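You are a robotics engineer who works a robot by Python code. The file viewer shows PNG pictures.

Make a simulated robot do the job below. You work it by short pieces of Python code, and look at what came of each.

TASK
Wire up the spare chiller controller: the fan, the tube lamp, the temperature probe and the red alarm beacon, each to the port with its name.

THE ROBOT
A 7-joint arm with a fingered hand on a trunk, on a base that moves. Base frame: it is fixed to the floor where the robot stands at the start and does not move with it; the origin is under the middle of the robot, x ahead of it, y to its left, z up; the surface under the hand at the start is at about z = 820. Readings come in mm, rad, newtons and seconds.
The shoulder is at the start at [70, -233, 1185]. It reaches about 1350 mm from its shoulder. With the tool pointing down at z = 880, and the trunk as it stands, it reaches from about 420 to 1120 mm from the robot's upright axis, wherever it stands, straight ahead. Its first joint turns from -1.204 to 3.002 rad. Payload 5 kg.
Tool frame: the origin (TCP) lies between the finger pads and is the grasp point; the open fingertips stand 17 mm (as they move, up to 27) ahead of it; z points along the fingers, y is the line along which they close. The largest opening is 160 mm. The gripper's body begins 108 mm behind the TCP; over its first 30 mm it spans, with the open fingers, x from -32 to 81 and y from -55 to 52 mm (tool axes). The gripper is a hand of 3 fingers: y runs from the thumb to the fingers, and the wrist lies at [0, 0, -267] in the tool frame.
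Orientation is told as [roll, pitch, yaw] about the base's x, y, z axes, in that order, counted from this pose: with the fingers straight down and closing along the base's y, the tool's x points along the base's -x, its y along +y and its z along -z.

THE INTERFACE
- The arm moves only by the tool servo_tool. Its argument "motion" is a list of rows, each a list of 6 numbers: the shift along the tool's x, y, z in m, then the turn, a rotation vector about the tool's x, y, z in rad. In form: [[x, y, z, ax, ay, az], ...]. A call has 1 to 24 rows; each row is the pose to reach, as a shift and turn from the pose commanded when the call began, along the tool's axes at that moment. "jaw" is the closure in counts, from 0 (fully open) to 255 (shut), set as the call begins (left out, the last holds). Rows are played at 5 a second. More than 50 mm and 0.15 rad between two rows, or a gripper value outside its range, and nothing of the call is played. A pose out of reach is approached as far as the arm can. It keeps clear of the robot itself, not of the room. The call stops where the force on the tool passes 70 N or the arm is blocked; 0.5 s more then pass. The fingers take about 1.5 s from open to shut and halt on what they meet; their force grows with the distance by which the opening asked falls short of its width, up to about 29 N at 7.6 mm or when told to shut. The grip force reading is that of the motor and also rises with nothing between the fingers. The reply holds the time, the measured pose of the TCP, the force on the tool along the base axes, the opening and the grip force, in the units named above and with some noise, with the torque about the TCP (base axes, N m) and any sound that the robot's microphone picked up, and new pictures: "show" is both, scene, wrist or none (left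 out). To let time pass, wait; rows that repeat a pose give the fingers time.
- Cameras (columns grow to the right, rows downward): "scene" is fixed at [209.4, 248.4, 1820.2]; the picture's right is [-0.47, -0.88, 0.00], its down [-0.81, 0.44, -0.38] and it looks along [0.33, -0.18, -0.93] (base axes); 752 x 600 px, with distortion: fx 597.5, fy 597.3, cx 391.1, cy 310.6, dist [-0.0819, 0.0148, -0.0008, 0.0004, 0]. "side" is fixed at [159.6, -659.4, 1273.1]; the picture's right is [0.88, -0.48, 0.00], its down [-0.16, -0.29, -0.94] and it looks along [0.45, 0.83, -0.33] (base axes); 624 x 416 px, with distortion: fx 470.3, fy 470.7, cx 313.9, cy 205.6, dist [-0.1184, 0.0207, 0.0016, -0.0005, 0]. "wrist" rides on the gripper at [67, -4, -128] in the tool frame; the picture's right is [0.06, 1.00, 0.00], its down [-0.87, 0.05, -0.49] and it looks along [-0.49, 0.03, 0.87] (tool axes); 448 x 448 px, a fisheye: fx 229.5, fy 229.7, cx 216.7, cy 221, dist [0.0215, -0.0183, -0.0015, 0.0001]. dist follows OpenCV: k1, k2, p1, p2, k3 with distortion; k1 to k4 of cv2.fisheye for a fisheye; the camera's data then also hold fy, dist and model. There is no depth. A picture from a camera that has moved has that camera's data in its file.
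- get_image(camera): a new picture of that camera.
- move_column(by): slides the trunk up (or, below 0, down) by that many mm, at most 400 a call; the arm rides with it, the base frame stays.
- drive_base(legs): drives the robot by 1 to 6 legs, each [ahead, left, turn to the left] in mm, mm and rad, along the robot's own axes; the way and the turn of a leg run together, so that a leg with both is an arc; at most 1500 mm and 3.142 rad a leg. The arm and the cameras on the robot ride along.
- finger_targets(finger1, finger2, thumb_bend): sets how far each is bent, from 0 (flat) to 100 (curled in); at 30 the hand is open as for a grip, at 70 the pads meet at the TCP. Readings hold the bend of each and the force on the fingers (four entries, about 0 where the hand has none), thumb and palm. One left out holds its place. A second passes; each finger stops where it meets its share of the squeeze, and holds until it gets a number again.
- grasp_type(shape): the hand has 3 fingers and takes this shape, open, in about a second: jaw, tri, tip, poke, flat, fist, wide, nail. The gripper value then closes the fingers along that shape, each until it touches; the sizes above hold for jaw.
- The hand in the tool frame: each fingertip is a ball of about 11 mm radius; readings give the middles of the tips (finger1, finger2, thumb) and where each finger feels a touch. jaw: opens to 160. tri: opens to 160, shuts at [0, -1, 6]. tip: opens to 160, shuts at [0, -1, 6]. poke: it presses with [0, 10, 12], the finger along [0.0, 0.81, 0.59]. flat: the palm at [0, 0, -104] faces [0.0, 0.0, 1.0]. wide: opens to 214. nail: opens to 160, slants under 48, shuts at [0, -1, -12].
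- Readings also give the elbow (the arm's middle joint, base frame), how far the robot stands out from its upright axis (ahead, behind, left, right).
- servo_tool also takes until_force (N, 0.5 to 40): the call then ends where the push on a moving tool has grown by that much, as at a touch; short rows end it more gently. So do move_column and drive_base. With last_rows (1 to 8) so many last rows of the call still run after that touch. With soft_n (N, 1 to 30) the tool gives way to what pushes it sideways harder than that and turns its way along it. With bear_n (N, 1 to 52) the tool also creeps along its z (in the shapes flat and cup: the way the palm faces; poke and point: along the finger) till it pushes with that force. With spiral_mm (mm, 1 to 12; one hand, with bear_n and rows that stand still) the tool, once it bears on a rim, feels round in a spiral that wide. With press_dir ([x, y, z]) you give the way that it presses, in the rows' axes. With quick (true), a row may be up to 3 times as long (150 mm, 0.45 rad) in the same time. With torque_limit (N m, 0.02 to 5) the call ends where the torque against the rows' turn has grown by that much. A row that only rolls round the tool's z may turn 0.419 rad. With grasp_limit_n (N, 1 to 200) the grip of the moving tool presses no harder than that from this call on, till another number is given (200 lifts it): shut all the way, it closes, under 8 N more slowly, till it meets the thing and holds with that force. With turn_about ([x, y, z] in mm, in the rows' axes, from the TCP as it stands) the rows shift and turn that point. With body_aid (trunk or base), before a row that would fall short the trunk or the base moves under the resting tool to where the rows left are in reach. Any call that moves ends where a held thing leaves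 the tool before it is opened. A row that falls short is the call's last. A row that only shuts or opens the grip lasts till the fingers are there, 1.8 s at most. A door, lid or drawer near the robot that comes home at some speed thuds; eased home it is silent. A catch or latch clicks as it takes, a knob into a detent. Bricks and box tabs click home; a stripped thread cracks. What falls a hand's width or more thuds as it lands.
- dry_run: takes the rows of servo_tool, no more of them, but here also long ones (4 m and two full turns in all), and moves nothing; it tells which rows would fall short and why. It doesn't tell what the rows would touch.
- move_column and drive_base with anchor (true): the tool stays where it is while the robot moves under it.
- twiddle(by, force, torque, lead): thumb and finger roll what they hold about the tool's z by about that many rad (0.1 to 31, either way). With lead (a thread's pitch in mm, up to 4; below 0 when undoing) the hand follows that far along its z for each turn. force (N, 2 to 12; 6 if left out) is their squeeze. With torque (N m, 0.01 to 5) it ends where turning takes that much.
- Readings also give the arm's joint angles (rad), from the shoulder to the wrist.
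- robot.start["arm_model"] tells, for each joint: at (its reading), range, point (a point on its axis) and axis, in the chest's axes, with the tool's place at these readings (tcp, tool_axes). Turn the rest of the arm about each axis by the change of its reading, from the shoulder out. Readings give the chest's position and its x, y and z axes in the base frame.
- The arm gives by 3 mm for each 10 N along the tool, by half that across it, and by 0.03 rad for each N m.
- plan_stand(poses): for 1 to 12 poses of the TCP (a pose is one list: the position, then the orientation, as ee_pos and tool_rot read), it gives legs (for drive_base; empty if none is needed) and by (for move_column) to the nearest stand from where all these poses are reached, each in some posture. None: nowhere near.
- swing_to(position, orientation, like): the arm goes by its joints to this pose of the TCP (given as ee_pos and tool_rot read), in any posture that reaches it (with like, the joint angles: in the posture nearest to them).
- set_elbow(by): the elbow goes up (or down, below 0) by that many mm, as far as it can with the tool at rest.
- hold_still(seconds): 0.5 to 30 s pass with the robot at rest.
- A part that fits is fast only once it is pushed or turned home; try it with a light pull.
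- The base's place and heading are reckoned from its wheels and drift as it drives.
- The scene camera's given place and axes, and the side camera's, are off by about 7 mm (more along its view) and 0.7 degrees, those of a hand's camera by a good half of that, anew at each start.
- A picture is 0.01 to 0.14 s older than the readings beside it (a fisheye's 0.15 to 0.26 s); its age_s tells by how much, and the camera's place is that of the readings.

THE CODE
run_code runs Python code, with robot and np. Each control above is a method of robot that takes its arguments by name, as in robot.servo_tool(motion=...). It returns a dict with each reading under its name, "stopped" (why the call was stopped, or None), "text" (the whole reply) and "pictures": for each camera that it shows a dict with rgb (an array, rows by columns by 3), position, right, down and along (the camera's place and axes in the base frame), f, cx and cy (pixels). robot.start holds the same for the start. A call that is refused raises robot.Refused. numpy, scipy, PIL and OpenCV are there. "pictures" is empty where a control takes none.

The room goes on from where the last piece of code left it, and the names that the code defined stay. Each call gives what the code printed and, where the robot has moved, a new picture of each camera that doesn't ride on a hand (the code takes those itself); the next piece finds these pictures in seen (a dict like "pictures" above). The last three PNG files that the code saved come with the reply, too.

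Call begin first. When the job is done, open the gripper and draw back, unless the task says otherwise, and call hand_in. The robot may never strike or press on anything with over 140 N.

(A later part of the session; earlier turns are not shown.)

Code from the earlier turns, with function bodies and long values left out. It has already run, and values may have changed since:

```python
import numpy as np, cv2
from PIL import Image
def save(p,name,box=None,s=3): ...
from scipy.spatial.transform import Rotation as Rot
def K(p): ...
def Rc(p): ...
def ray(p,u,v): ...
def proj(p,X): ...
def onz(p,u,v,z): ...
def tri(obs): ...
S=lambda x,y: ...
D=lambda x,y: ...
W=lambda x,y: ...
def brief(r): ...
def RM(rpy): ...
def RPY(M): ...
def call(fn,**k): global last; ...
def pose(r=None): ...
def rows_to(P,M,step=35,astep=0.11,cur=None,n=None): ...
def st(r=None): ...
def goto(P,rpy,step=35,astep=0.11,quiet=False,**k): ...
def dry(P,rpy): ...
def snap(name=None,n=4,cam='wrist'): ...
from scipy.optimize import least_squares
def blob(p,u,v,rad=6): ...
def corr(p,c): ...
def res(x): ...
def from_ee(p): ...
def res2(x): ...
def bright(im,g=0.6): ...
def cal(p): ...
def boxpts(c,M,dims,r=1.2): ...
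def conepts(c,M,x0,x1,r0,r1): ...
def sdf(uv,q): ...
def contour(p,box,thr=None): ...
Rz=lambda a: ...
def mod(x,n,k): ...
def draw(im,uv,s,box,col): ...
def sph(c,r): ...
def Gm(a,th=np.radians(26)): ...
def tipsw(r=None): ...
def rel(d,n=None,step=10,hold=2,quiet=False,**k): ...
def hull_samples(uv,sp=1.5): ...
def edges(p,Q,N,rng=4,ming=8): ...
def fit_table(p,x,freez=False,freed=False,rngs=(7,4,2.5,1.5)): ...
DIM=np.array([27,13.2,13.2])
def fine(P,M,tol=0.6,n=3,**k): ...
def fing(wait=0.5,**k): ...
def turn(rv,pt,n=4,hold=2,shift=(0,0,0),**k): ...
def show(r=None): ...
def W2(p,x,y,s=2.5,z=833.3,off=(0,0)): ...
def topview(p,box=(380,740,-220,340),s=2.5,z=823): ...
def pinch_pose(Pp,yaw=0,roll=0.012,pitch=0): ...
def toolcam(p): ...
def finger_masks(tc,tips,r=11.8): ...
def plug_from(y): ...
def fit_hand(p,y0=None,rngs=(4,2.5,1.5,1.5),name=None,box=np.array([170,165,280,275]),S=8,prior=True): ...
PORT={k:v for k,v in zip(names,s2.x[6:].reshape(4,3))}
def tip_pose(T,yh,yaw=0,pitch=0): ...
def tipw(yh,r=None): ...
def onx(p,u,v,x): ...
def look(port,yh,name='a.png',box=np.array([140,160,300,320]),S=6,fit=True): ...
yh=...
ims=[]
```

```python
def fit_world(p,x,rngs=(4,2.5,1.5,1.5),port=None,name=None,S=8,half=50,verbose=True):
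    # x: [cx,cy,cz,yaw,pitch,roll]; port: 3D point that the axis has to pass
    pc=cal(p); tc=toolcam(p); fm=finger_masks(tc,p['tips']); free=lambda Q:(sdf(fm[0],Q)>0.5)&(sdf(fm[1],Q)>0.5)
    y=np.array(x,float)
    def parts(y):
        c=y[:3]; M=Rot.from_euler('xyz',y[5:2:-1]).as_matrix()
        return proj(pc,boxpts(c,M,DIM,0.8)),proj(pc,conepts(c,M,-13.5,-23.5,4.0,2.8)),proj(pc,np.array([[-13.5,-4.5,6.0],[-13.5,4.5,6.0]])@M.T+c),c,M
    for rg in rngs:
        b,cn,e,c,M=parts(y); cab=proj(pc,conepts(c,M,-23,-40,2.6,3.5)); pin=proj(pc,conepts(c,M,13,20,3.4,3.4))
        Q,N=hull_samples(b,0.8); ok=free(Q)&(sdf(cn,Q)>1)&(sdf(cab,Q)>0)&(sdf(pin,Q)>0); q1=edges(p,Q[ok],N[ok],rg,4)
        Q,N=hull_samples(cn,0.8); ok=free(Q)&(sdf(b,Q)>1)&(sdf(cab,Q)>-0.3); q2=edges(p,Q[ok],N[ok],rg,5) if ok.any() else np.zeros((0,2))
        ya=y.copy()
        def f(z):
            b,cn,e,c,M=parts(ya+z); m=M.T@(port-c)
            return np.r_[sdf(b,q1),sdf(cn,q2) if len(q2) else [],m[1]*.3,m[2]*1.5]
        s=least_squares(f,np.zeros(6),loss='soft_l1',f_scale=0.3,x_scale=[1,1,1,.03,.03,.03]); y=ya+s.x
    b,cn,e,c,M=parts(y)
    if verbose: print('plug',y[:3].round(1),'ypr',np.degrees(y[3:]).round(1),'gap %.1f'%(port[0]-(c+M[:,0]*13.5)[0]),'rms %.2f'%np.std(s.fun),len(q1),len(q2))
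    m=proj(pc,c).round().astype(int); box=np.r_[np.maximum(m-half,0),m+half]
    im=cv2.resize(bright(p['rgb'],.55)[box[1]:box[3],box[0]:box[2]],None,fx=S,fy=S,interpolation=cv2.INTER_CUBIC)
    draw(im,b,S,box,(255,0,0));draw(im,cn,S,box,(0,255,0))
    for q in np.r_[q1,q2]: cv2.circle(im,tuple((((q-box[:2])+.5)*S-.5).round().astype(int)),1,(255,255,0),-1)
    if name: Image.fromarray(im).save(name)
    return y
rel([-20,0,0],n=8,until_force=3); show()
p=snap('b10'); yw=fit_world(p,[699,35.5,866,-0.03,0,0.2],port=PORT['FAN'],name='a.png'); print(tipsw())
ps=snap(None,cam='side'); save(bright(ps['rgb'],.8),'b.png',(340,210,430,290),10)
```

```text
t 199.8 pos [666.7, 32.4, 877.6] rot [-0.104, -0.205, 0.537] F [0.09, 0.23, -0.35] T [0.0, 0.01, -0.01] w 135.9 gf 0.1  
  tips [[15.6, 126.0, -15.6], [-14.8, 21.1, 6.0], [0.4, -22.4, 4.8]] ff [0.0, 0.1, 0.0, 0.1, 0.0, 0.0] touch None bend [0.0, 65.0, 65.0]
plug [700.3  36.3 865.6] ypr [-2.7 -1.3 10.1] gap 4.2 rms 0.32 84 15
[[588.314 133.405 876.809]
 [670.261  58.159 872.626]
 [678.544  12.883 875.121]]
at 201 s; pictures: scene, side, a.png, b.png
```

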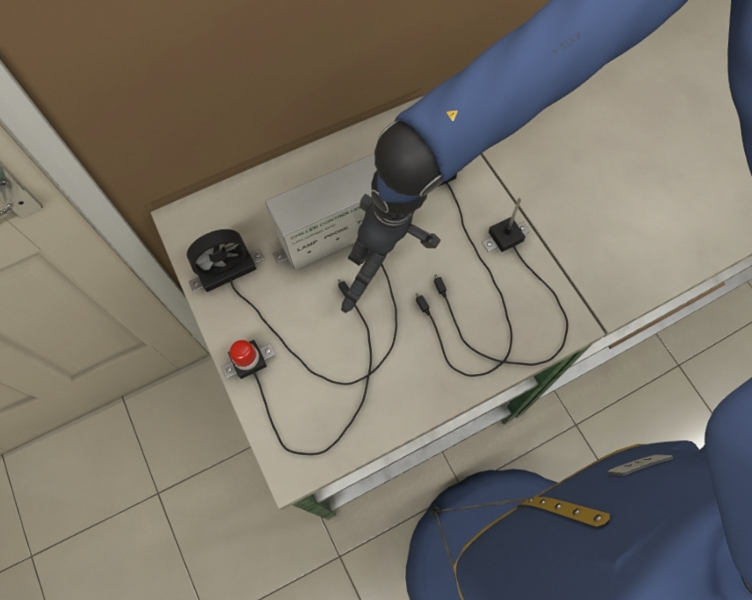

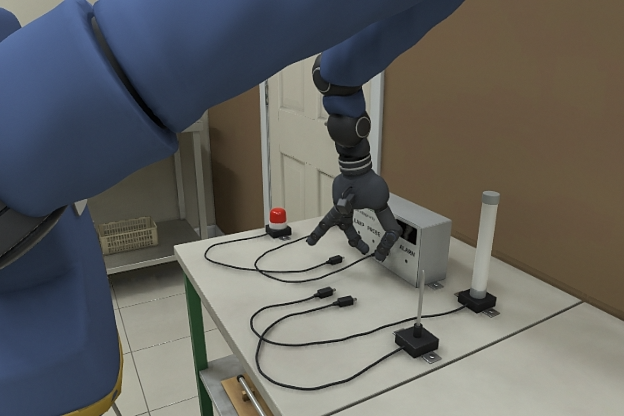

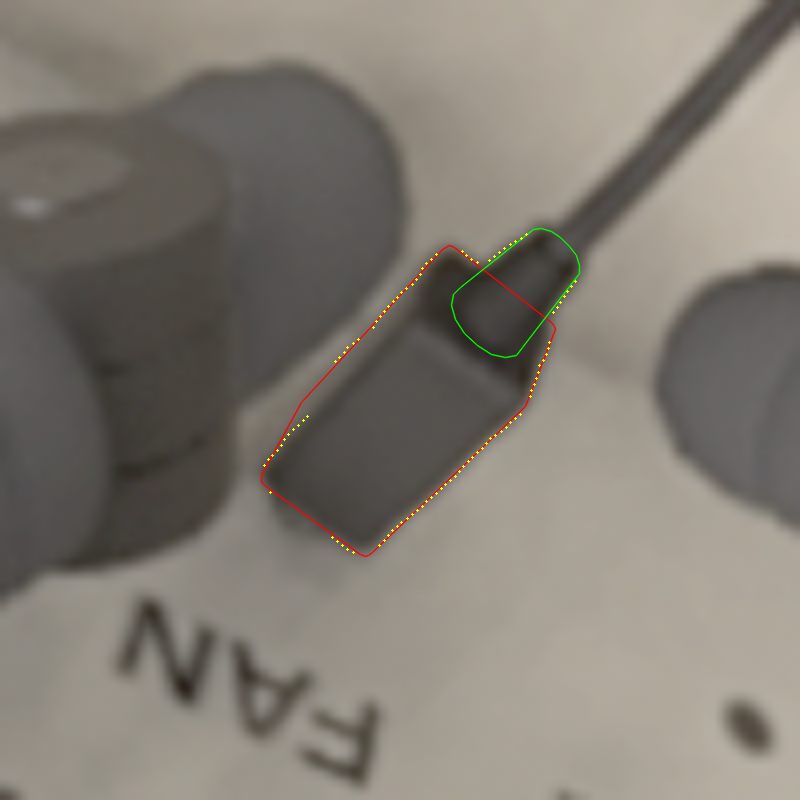

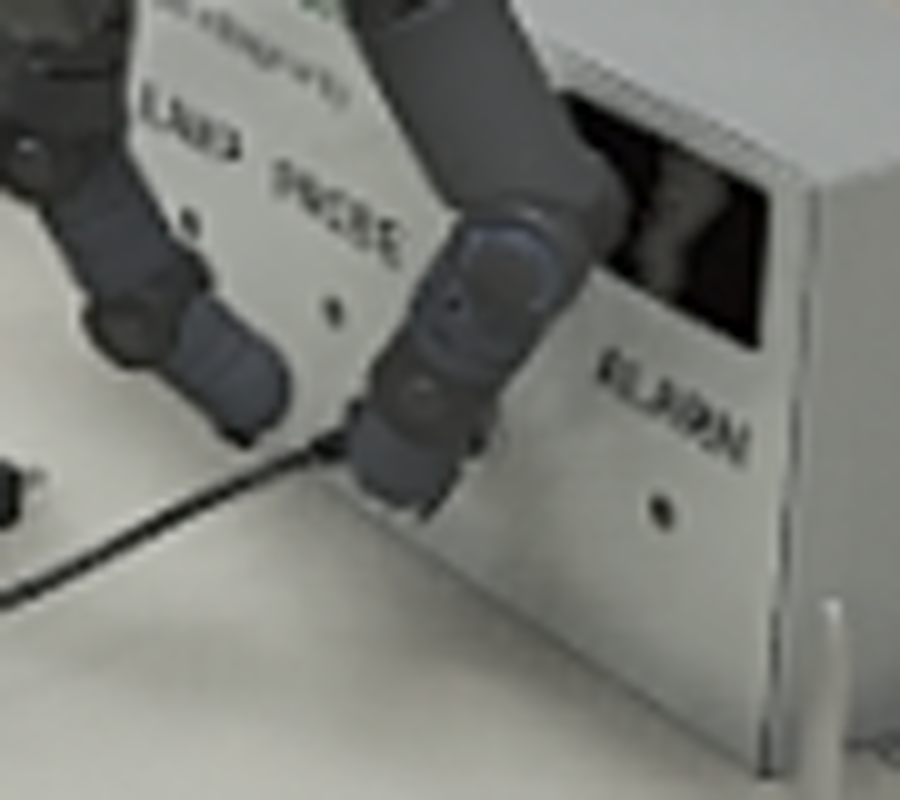

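```python
t=tipsw(); mid=(t[1]+t[2])/2
rel(np.array([674,37.3,865.6])-mid,n=5,until_force=2); print(tipsw())
fing(finger2=67.5,thumb_bend=68); 
fing(finger2=69.3,thumb_bend=69.6); print(tipsw())
p=snap('b11'); yw=fit_world(p,yw,rngs=(3,2,1.5),port=PORT['FAN'],name='a.png')
```

```text
t 202.5 pos [665.3, 33.9, 868.1] rot [-0.105, -0.206, 0.538] F [0.16, 0.28, -0.31] T [0.01, 0.0, 0.02] w 135.9 gf 0.1  
[[586.734 134.842 867.169]
 [668.747  59.66  863.122]
 [677.063  14.392 865.644]]
bend [0.0, 67.0, 68.0] tips [[15.6, 126.0, -15.6], [-14.1, 16.9, 7.0], [-0.4, -17.0, 5.7]] ff [0.0, 0.1, 0.1, 0.0, 0.0, 0.0] touch None F [-0.13, -0.1, -0.11] gf 0.2 
bend [0.0, 69.0, 70.0] tips [[15.6, 126.0, -15.6], [-14.8, 12.4, 7.3], [0.9, -14.1, 4.9]] ff [0.0, 0.1, 0.0, 0.0, 0.0, 0.1] touch None F [0.01, 0.27, 0.22] gf 0.1 
[[586.73  134.864 867.79 ]
 [673.385  52.284 862.806]
 [672.692  21.444 864.521]]
plug [699.   35.8 865. ] ypr [-3.3 -1.3  9.7] gap 5.5 rms 0.11 49 6
at 206 s; pictures: scene, side, a.png
```

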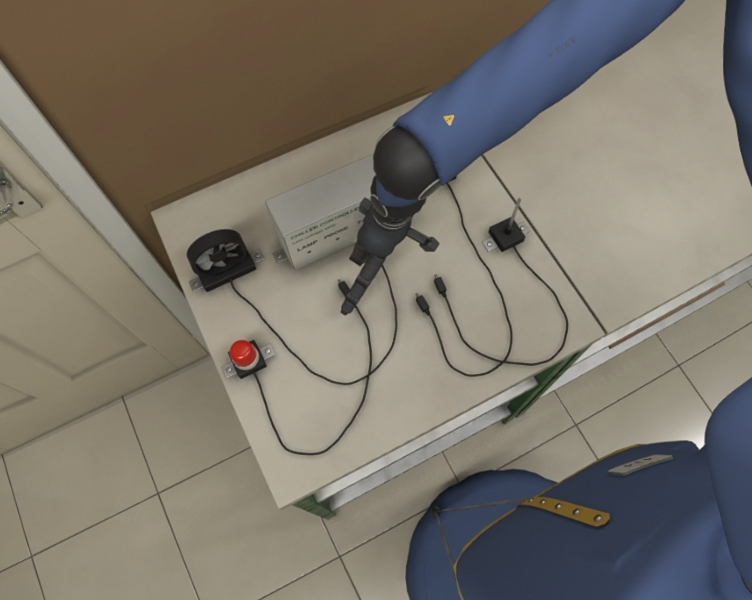

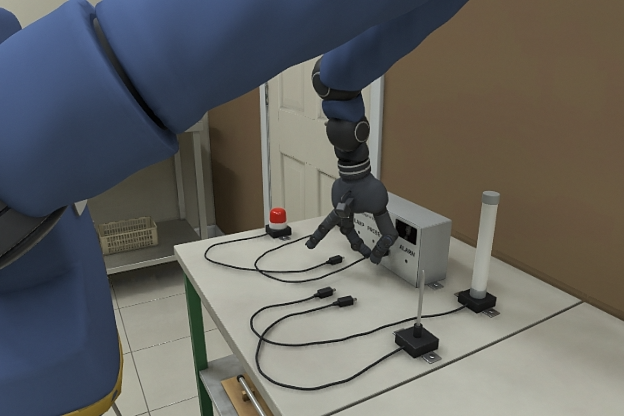

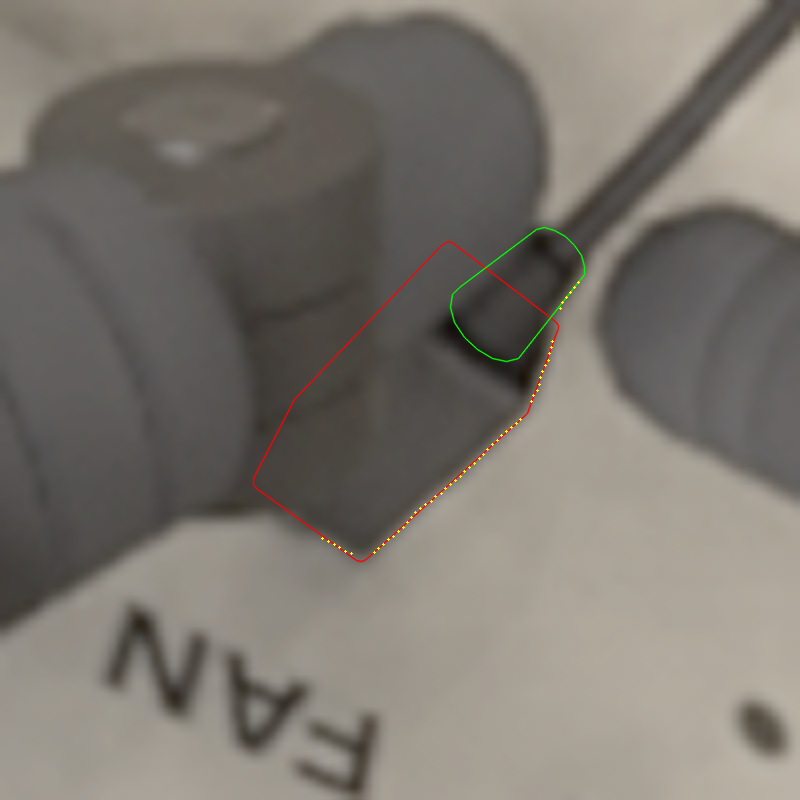

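```python
def snd(r): return [l for l in r['text'].split('\n') if any(w in l.lower() for w in ['sound','click','thud','crack','heard'])]
fing(finger2=70,thumb_bend=70)
r=rel([7,0,1.2],n=10,hold=0,until_force=3); show(); print(tipsw()[1:],snd(r))
ims=[]
for i in range(3):
    r=rel([2,0,0],n=4,hold=2,until_force=8); show(); print(tipsw()[1:].round(1).tolist(),snd(r))
    p=snap(); ims.append(bright(p['rgb'],.6)[170:290,170:280])
    if r['wrist_force'][0]<-14: break
save(np.hstack(ims),'a.png',None,5.5)
```

```text
bend [0.0, 70.0, 70.0] tips [[15.6, 126.0, -15.6], [-15.2, 11.4, 7.2], [0.3, -11.8, 4.7]] ff [0.0, 0.2, 0.0, 0.0, 0.3, 0.0] touch None F [-0.16, -0.21, -0.07] gf 0.4 
t 209.0 pos [668.5, 34.0, 868.6] rot [-0.1, -0.206, 0.538] F [-3.3, -0.3, -0.4] T [0.0, -0.02, 0.0] w 126.3 gf 1.6 STOP stopped in row 6: the force on the tool changed by as much as was asked; the commanded pose now lies on the row's line, as far along as the tool got
  tips [[15.6, 126.0, -15.6], [-15.1, 8.9, 6.7], [0.2, -13.4, 4.7]] ff [0.0, 1.7, 0.0, 0.0, 2.5, 0.0] touch [None, [-15.3, 1.0, 7.1], [-10.1, -9.7, 5.8]] bend [0.0, 70.0, 70.0]
[[678.325  49.396 864.293]
 [675.991  22.397 865.291]] []
t 210.2 pos [670.2, 33.6, 868.7] rot [-0.1, -0.206, 0.538] F [-0.4, 0.7, 0.4] T [-0.04, 0.04, 0.06] w 130.2 gf 1.0 STOP stopped in row 3: the held thing left the tool; the commanded pose is now the measured one
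  tips [[15.6, 126.0, -15.6], [-15.0, 11.8, 6.3], [-0.9, -16.7, 4.1]] ff [0.1, 0.7, 0.0, 0.0, 0.0, 0.1] touch [None, [-16.5, 3.3, 8.3], None] bend [0.0, 69.0, 67.0]
[[678.4, 51.4, 864.5], [680.1, 19.7, 866.5]] []
t 211.6 pos [670.1, 33.4, 868.8] rot [-0.1, -0.206, 0.538] F [-0.6, -0.1, 0.8] T [-0.01, 0.02, -0.01] w 126.0 gf 0.7 STOP stopped in row 2: the held thing left the tool; the commanded pose is now the measured one
  tips [[15.6, 126.0, -15.6], [-15.1, 11.2, 7.0], [-0.3, -12.0, 4.7]] ff [0.0, 1.2, 0.1, 0.1, 0.1, 0.1] touch [None, [-15.0, 1.2, 8.6], None] bend [0.0, 70.0, 70.0]
[[678.9, 50.8, 864.0], [677.3, 23.3, 865.5]] []
t 213.8 pos [671.6, 34.6, 868.6] rot [-0.1, -0.206, 0.539] F [-4.1, 0.29, 0.34] T [0.02, -0.01, 0.07] w 127.7 gf 3.5  
  tips [[15.6, 126.0, -15.6], [-15.1, 8.0, 8.1], [-0.9, -13.9, 6.6]] ff [0.0, 4.3, 0.0, 0.0, 2.3, 0.1] touch [None, [-14.6, 0.1, 9.1], [-8.7, -12.8, 5.5]] bend [0.0, 70.0, 70.0]
[[682.2, 49.3, 863.0], [680.7, 23.2, 863.7]] []
at 214 s; pictures: scene, side, a.png
```

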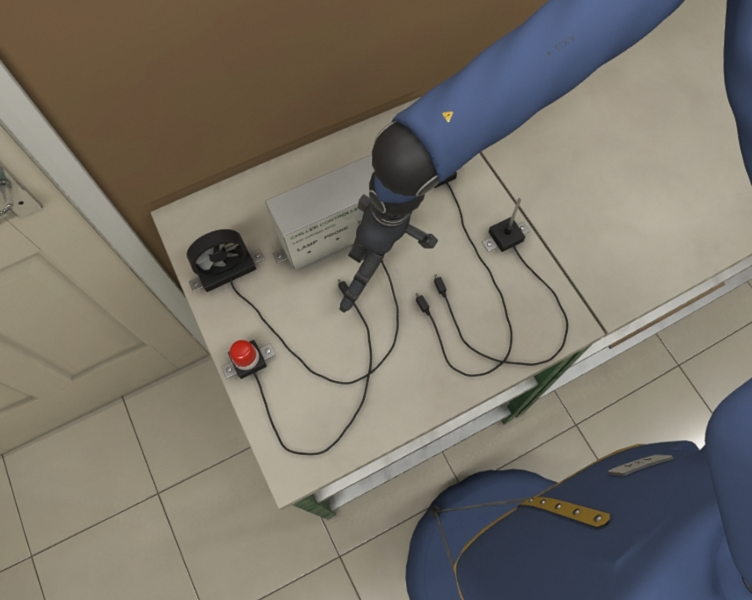

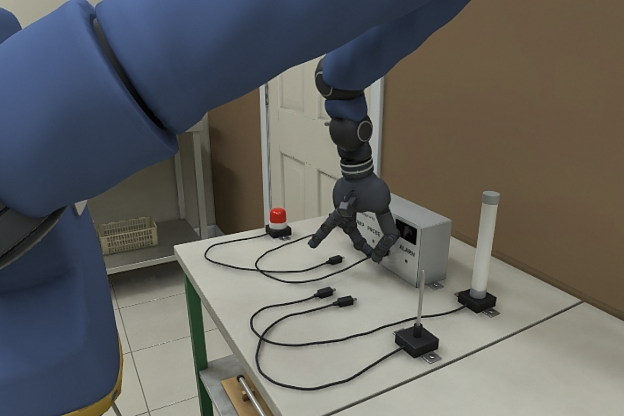

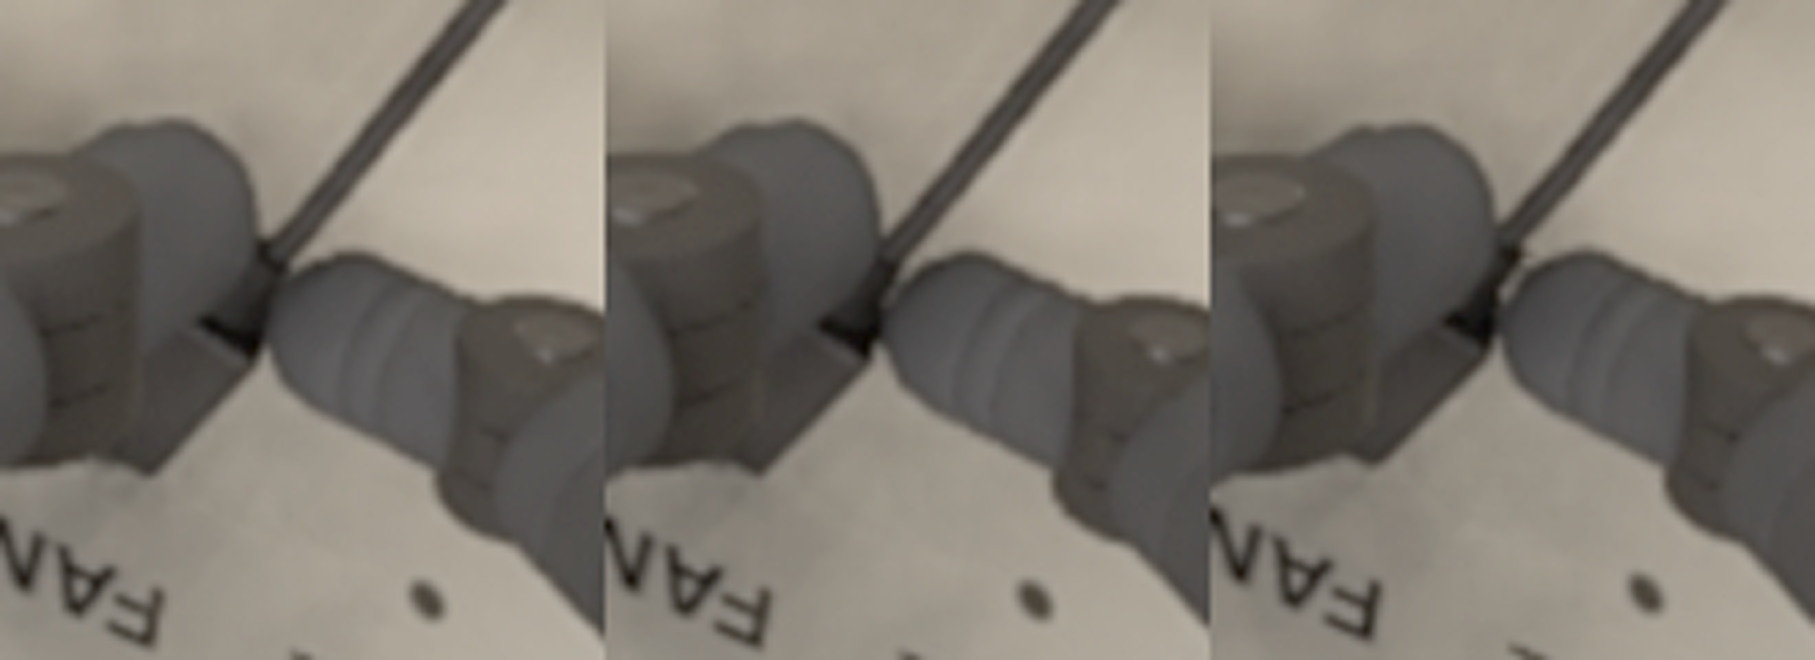

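```python
ims=[]
for i in range(3):
    r=rel([2,0,0.2],n=4,hold=2,until_force=8); show(); print(tipsw()[1:].round(1).tolist(),snd(r))
    p=snap(); ims.append(bright(p['rgb'],.6)[170:290,170:280])
    if r['wrist_force'][0]<-14: break
save(np.hstack(ims),'a.png',None,5.5)
```

```text
t 216.1 pos [673.0, 33.5, 868.9] rot [-0.102, -0.205, 0.535] F [-4.78, -0.23, 0.52] T [-0.03, 0.0, 0.03] w 123.5 gf 1.3  
  tips [[15.6, 126.0, -15.6], [-15.4, 14.1, 7.4], [-0.3, -9.0, 6.1]] ff [0.0, 0.7, 0.0, 0.0, 2.2, 0.0] touch [None, [-14.3, 4.5, 9.0], [-6.6, -8.3, 6.2]] bend [0.0, 68.0, 70.0]
[[680.7, 53.5, 863.4], [679.0, 25.9, 863.9]] []
t 218.2 pos [672.4, 33.0, 869.7] rot [-0.101, -0.204, 0.535] F [-1.7, -0.6, 0.3] T [0.03, -0.02, -0.01] w 125.8 gf 1.8 STOP stopped in row 5: the force on the tool changed by as much as was asked; the commanded pose now lies on the row's line, as far along as the tool got
  tips [[15.6, 126.0, -15.6], [-15.8, 10.7, 6.6], [0.1, -11.7, 4.4]] ff [0.0, 0.8, 0.1, 0.0, 3.7, 0.1] touch [None, [-14.8, 0.8, 8.2], [-9.4, -11.2, 2.1]] bend [0.0, 70.0, 70.0]
[[682.0, 50.3, 865.4], [679.0, 22.9, 866.5]] []
t 220.6 pos [672.7, 34.0, 870.3] rot [-0.101, -0.206, 0.538] F [-4.11, -0.64, 0.41] T [0.0, 0.04, 0.01] w 128.7 gf 3.4  
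  tips [[15.6, 126.0, -15.6], [-14.4, 8.2, 4.5], [-0.2, -14.8, 2.9]] ff [0.0, 2.6, 0.0, 0.1, 3.5, 0.0] touch [None, [-12.9, 0.1, 5.5], [-9.3, -12.7, 1.2]] bend [0.0, 71.0, 67.0]
[[681.8, 48.4, 868.1], [680.8, 21.4, 869.0]] []
at 221 s; pictures: scene, side, a.png
```

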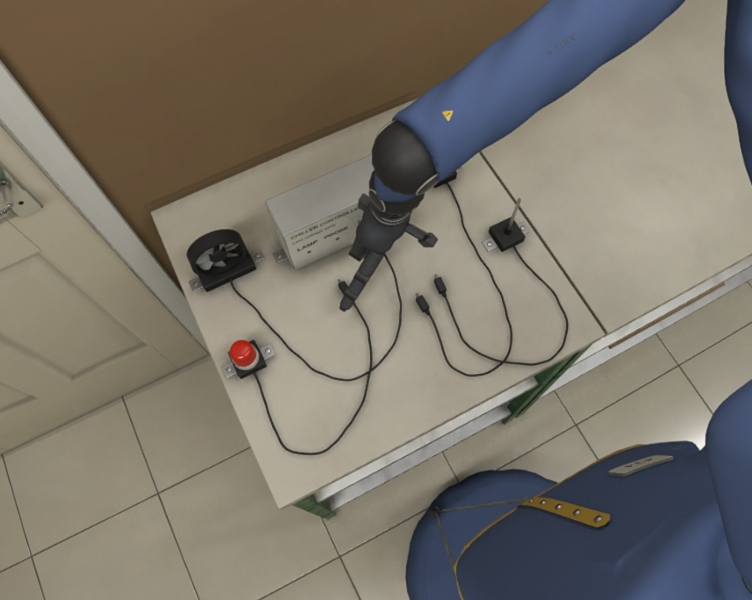

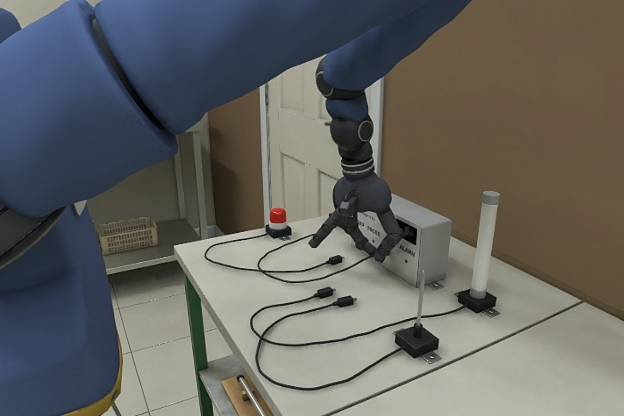

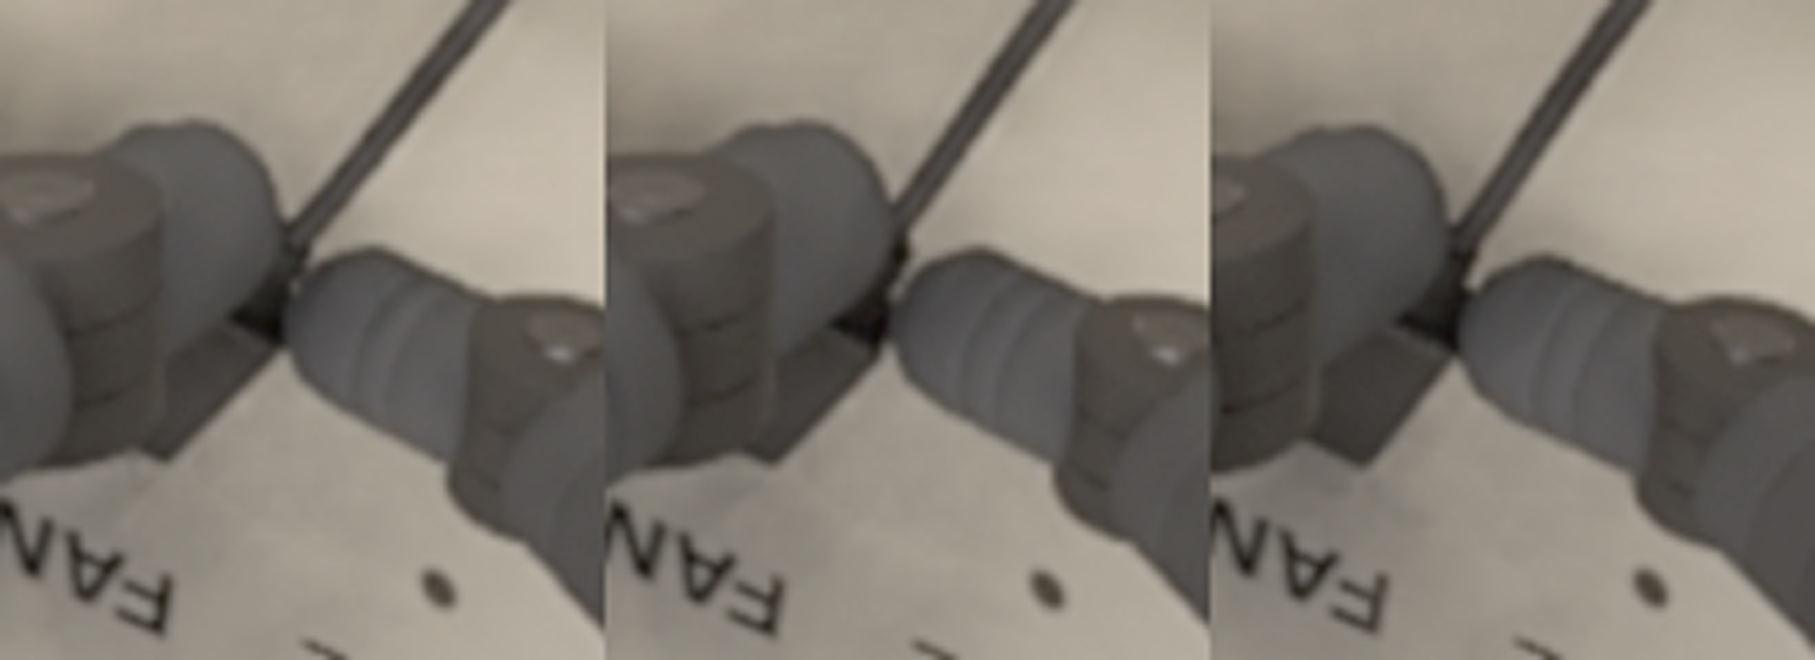

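```python
rel([-3,0,0],n=2,hold=0); show()
fing(finger2=65,thumb_bend=65)
rel([-5,0,3],n=2); show()
p=snap('b12'); yw=fit_world(p,[699,35.5,865.5,0,0,0.1],rngs=(6,4,2,1.5),port=PORT['FAN'],name='a.png')
```

```text
t 222.1 pos [671.2, 32.6, 869.2] rot [-0.101, -0.206, 0.538] F [-1.6, 0.2, 0.2] T [0.01, -0.03, -0.04] w 129.6 gf 0.9  
  tips [[15.6, 126.0, -15.6], [-15.4, 12.2, 7.3], [0.0, -15.3, 4.5]] ff [0.0, 0.0, 0.0, 0.0, 2.3, 0.0] touch [None, None, [-9.3, -13.0, 2.0]] bend [0.0, 69.0, 67.0]
bend [0.0, 65.0, 65.0] tips [[15.6, 126.0, -15.6], [-14.5, 20.9, 7.1], [0.3, -22.3, 5.3]] ff [0.0, 0.0, 0.0, 0.0, 0.0, 0.0] touch None F [-0.01, -0.04, 0.05] gf 0.1 
t 224.8 pos [666.2, 33.7, 870.9] rot [-0.101, -0.206, 0.538] F [0.18, -0.06, 0.16] T [-0.03, 0.0, -0.02] w 135.9 gf 0.0  
  tips [[15.6, 126.0, -15.6], [-14.5, 20.9, 7.1], [0.3, -22.3, 5.3]] ff [0.0, 0.1, 0.0, 0.1, 0.0, 0.0] touch None bend [0.0, 65.0, 65.0]
plug [700.4  34.3 864.7] ypr [ 4.5 -0.3 12.1] gap 4.1 rms 0.34 77 11
at 225 s; pictures: scene, side, a.png
```

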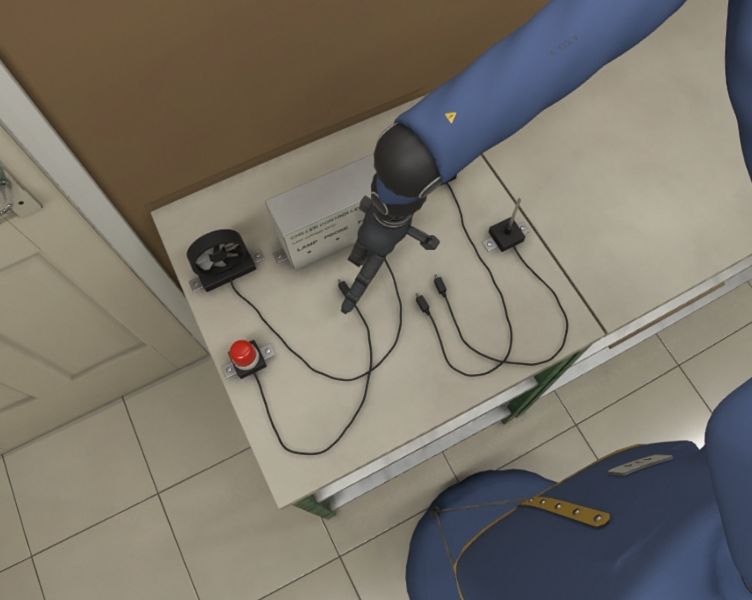

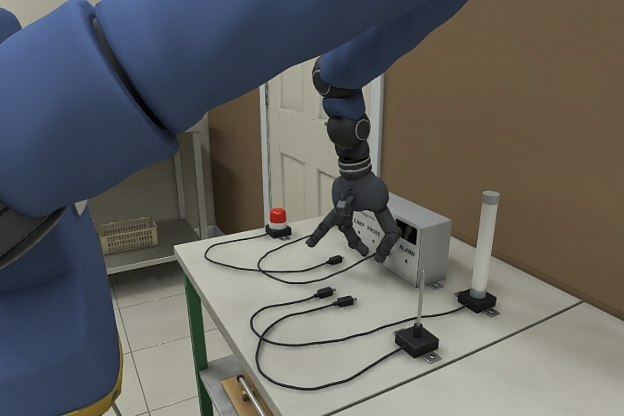

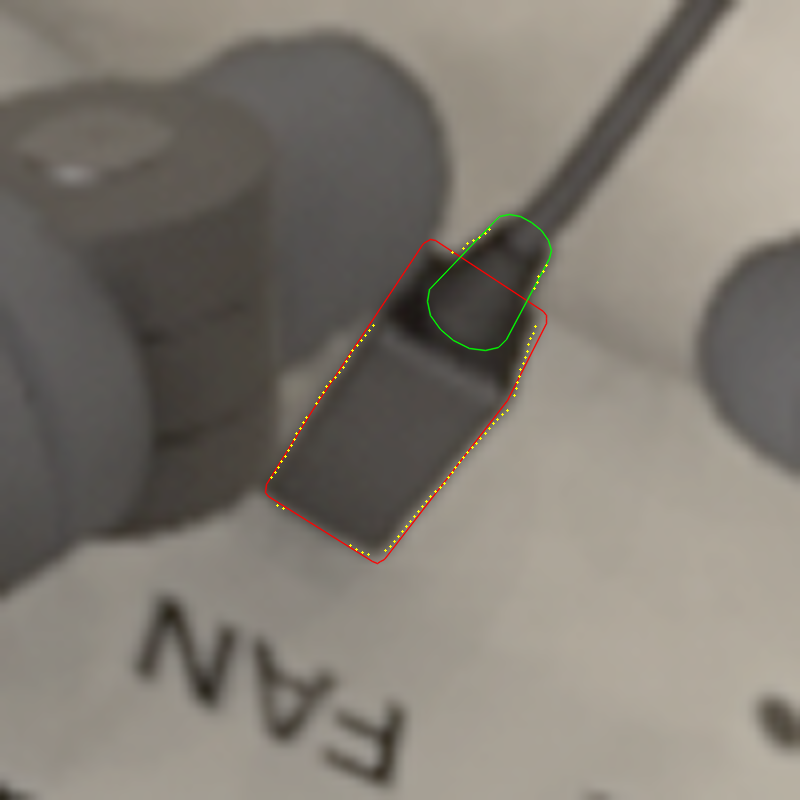

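```python
def mid_nom(r=None):
    P,M=pose(r); return P+M@np.array([-7.5,-0.5,5.8])
rel(np.array([683.6,34.0,865.3])-mid_nom(),n=5,until_force=2); print(mid_nom())
fing(finger2=67.3,thumb_bend=67.8)
p=snap('b13'); yw=fit_world(p,yw,rngs=(3,2,1.5),port=PORT['FAN'],name='a.png'); print(mid_nom())
fing(finger2=71,thumb_bend=70,wait=1); st(); print(tipsw())
p=snap(); save(bright(p['rgb'],.6),'b.png',(170,170,280,290),6)
```

```text
t 226.9 pos [676.3, 29.0, 869.6] rot [-0.101, -0.206, 0.538] F [0.4, -0.13, -0.3] T [-0.03, 0.01, -0.03] w 135.9 gf 0.0  
[684.164  32.432 865.535]
bend [0.0, 67.0, 67.0] tips [[15.6, 126.0, -15.6], [-15.6, 17.0, 6.8], [-0.2, -17.8, 4.8]] ff [0.0, 0.1, 0.1, 0.0, 0.0, 0.0] touch None F [0.26, -0.03, -0.27] gf 0.0 
plug [700.4  33.7 866.3] ypr [ 5.3  2.4 14.6] gap 4.2 rms 0.37 77 11
[684.264  32.432 865.635]
bend [0.0, 71.0, 69.0] tips [[15.6, 126.0, -15.6], [-14.7, 8.3, 5.1], [-0.1, -12.9, 5.0]] ff [0.2, 8.2, 0.1, 0.1, 6.8, 0.0] touch [None, [-12.1, 2.3, 6.1], [-7.0, -11.1, 2.3]] F [-5.18, 2.89, -0.09] gf 7.7 
t 231.1 pos [675.0, 30.5, 869.3] rot [-0.101, -0.206, 0.539] F [-5.18, 2.89, -0.09] T [0.02, 0.0, 0.03] w 126.4 gf 7.7  
[[596.25  131.301 868.866]
 [684.412  45.152 866.521]
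 [682.575  19.489 865.724]]
at 232 s; pictures: scene, side, a.png, b.png
```

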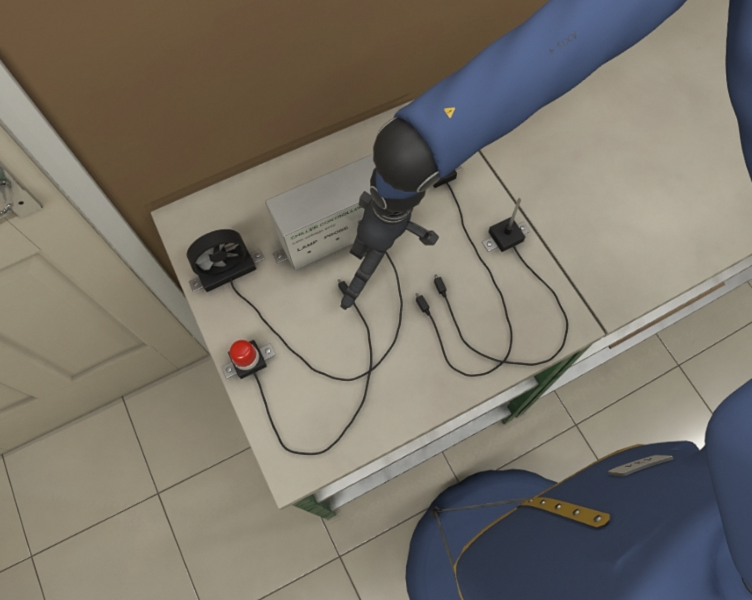

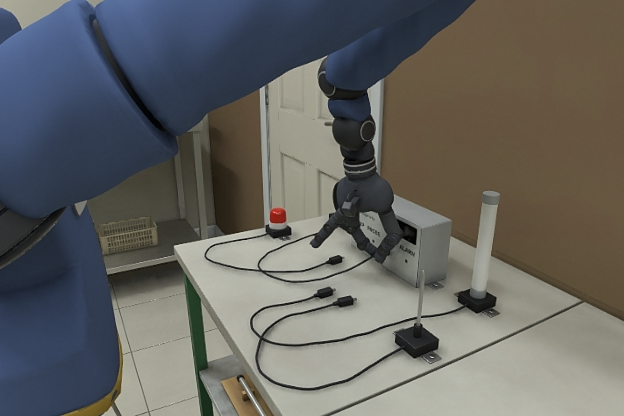

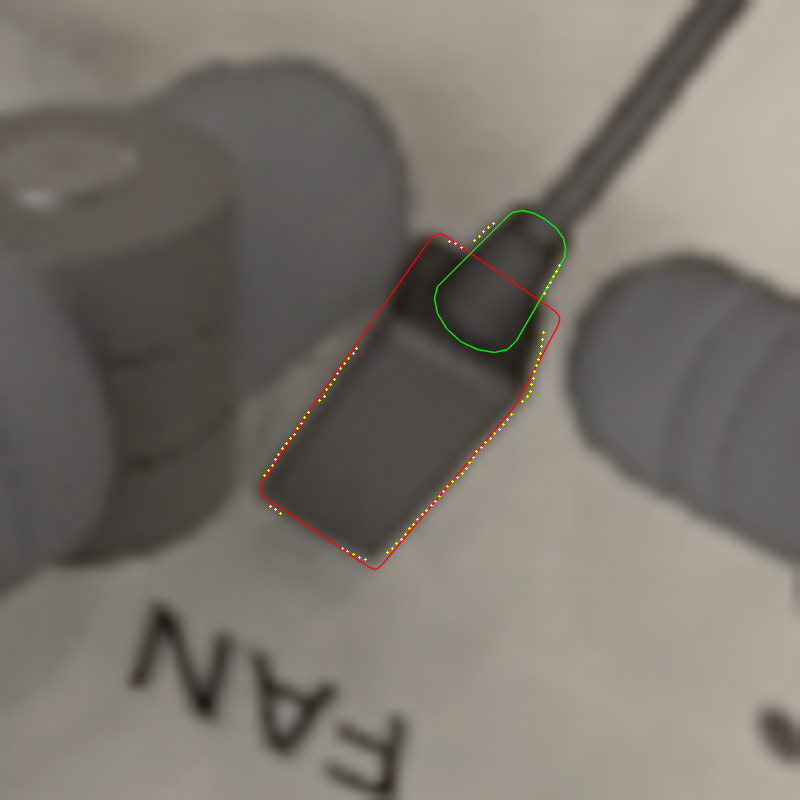

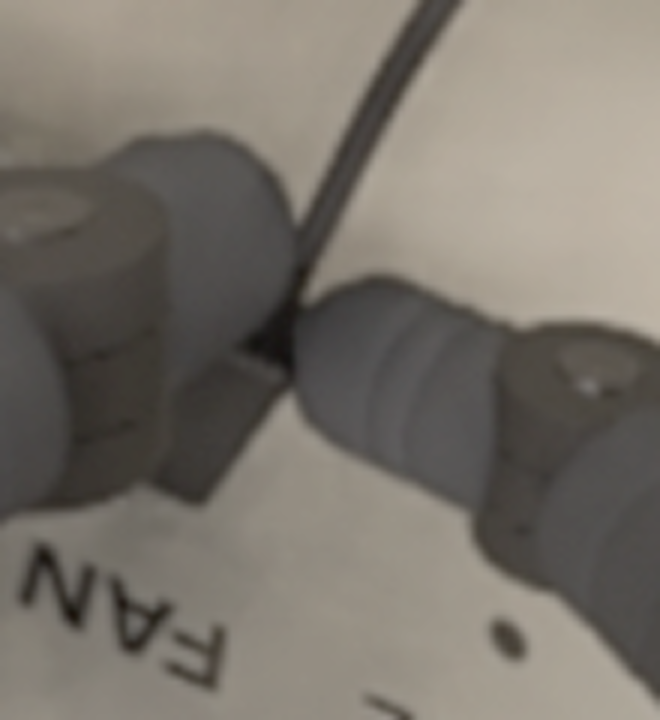

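```python
r=rel([0.5,2.5,0],n=3,hold=3); show(); print(tipsw()[1:].round(1).tolist(),snd(r))
ims=[]
for i in range(3):
    r=rel([2,0,0],n=3,hold=3); show(); print(tipsw()[1:].round(1).tolist(),snd(r))
    p=snap(); ims.append(bright(p['rgb'],.6)[170:290,170:280])
    if r['wrist_force'][0]<-14: break
save(np.hstack(ims),'a.png',None,5.5)
```

```text
t 232.8 pos [675.5, 31.5, 871.2] rot [-0.101, -0.204, 0.534] F [-8.54, -2.17, 0.74] T [-0.01, 0.03, -0.08] w 125.7 gf 9.4  
  tips [[15.6, 126.0, -15.6], [-15.2, 10.4, 4.9], [0.5, -12.6, 5.2]] ff [0.0, 4.0, 0.1, 0.1, 15.2, 0.0] touch [None, [-13.2, 1.4, 6.4], [-7.5, -11.2, 2.4]] bend [0.0, 71.0, 70.0]
[[684.3, 48.2, 868.5], [682.4, 20.4, 867.3]] []
t 234.1 pos [675.5, 32.5, 871.3] rot [-0.101, -0.204, 0.536] F [-9.29, -2.11, 1.26] T [0.01, -0.04, -0.09] w 125.8 gf 9.1  
  tips [[15.6, 126.0, -15.6], [-15.2, 10.4, 4.9], [0.5, -12.6, 5.2]] ff [0.1, 4.1, 0.1, 0.0, 15.1, 0.0] touch [None, [-13.1, 0.3, 5.9], [-7.8, -11.2, 2.6]] bend [0.0, 71.0, 70.0]
[[684.3, 49.2, 868.6], [682.4, 21.4, 867.4]] ['heard: snap']
t 235.9 pos [676.2, 32.6, 871.1] rot [-0.101, -0.205, 0.537] F [-14.45, 0.13, -0.02] T [-0.01, -0.03, -0.06] w 126.2 gf 12.9  
  tips [[15.6, 126.0, -15.6], [-14.0, 8.9, 6.3], [-0.7, -12.8, 5.0]] ff [0.0, 5.7, 0.0, 0.0, 20.4, 0.0] touch [None, [-13.7, 0.4, 5.8], [-7.7, -12.4, 2.1]] bend [0.0, 71.0, 69.0]
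[[685.0, 47.4, 866.9], [684.2, 22.0, 867.6]] []
at 236 s; pictures: scene, side, a.png
```

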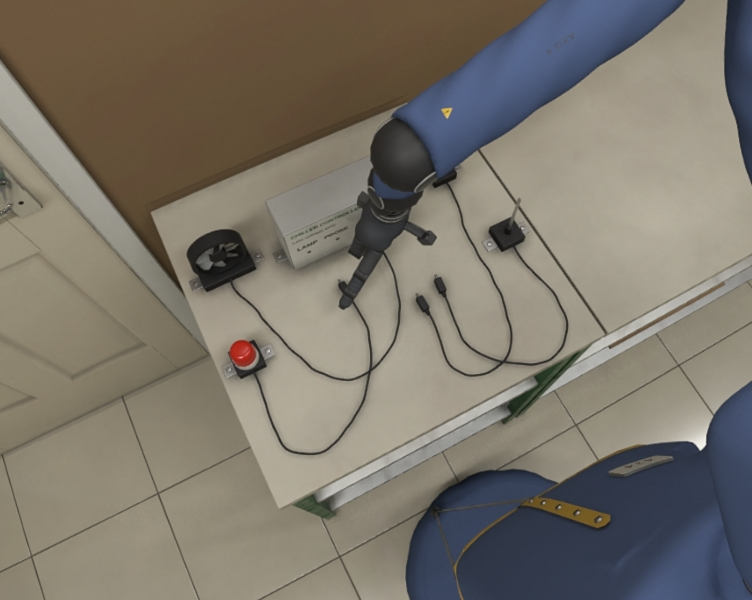

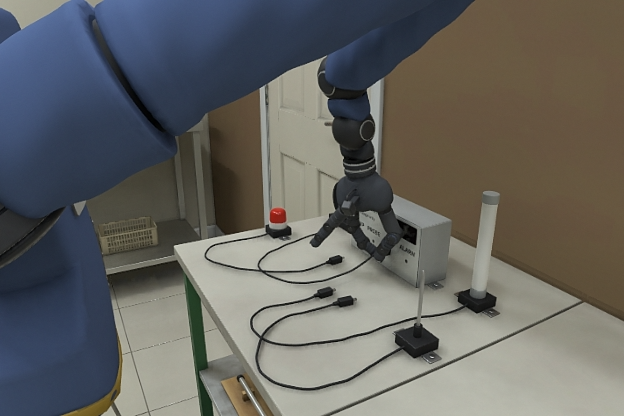

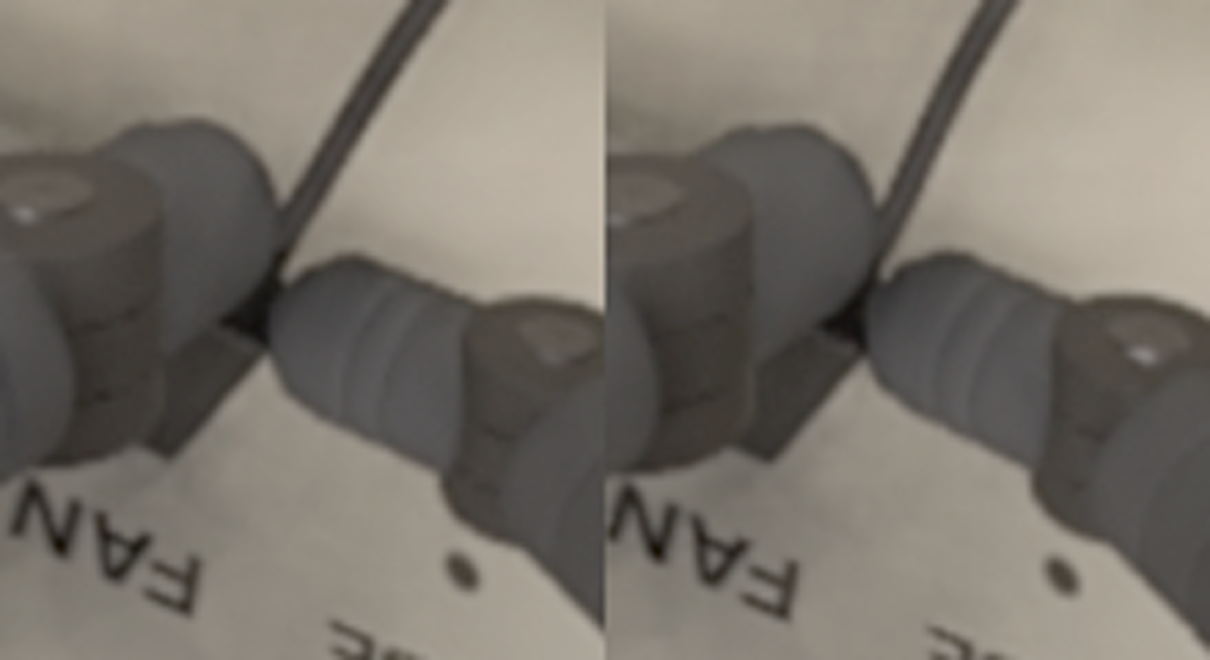

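```python
r=rel([-4,0,0],n=4,hold=1); show(); print(snd(r))
r=fing(finger2=65,thumb_bend=65); print(snd(r))
r=rel([-6,0,3],n=2); show()
p=snap('b14'); yw=fit_world(p,[703,35.5,865.5,0,0,0.0],rngs=(6,4,2,1.5),port=PORT['FAN'],name='a.png')
rel([-10,0,60],step=20)
p=snap('b15'); save(bright(p['rgb'],.7),'b.png',None,2.5)
ps=snap(None,cam='side'); save(bright(ps['rgb'],.8),'c.png',(340,210,430,290),10)
```

```text
t 237.9 pos [676.2, 31.5, 869.5] rot [-0.102, -0.207, 0.536] F [-1.8, -1.7, 1.2] T [0.01, -0.03, -0.06] w 124.4 gf 6.4  
  tips [[15.6, 126.0, -15.6], [-14.8, 10.6, 5.4], [0.0, -10.1, 5.2]] ff [0.0, 1.5, 0.0, 0.0, 10.7, 0.0] touch [None, [-13.6, 2.9, 6.2], [-7.8, -10.3, 3.4]] bend [0.0, 70.0, 70.0]
[]
bend [0.0, 65.0, 65.0] tips [[15.6, 126.0, -15.6], [-15.2, 20.3, 6.7], [-0.7, -21.9, 5.5]] ff [0.1, 0.0, 0.1, 0.0, 0.0, 0.0] touch None F [-0.28, -0.3, 0.24] gf 0.1 
[]
t 241.0 pos [669.6, 32.2, 874.4] rot [-0.102, -0.207, 0.538] F [0.11, -0.06, 0.58] T [-0.01, -0.01, -0.03] w 135.8 gf 0.1  
  tips [[15.6, 126.0, -15.6], [-15.2, 20.3, 6.7], [-0.7, -21.9, 5.5]] ff [0.0, 0.0, 0.0, 0.0, 0.0, 0.0] touch None bend [0.0, 65.0, 65.0]
plug [702.7  35.3 866.1] ypr [ 5.8  1.3 11.5] gap 1.8 rms 0.38 71 9
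t 243.1 pos [660.8, 33.4, 934.9] rot [-0.103, -0.208, 0.538] F [-0.3, -0.19, 0.18] T [-0.03, 0.01, 0.0] w 135.8 gf 0.0
at 244 s; pictures: scene, side, a.png, b.png, c.png
```

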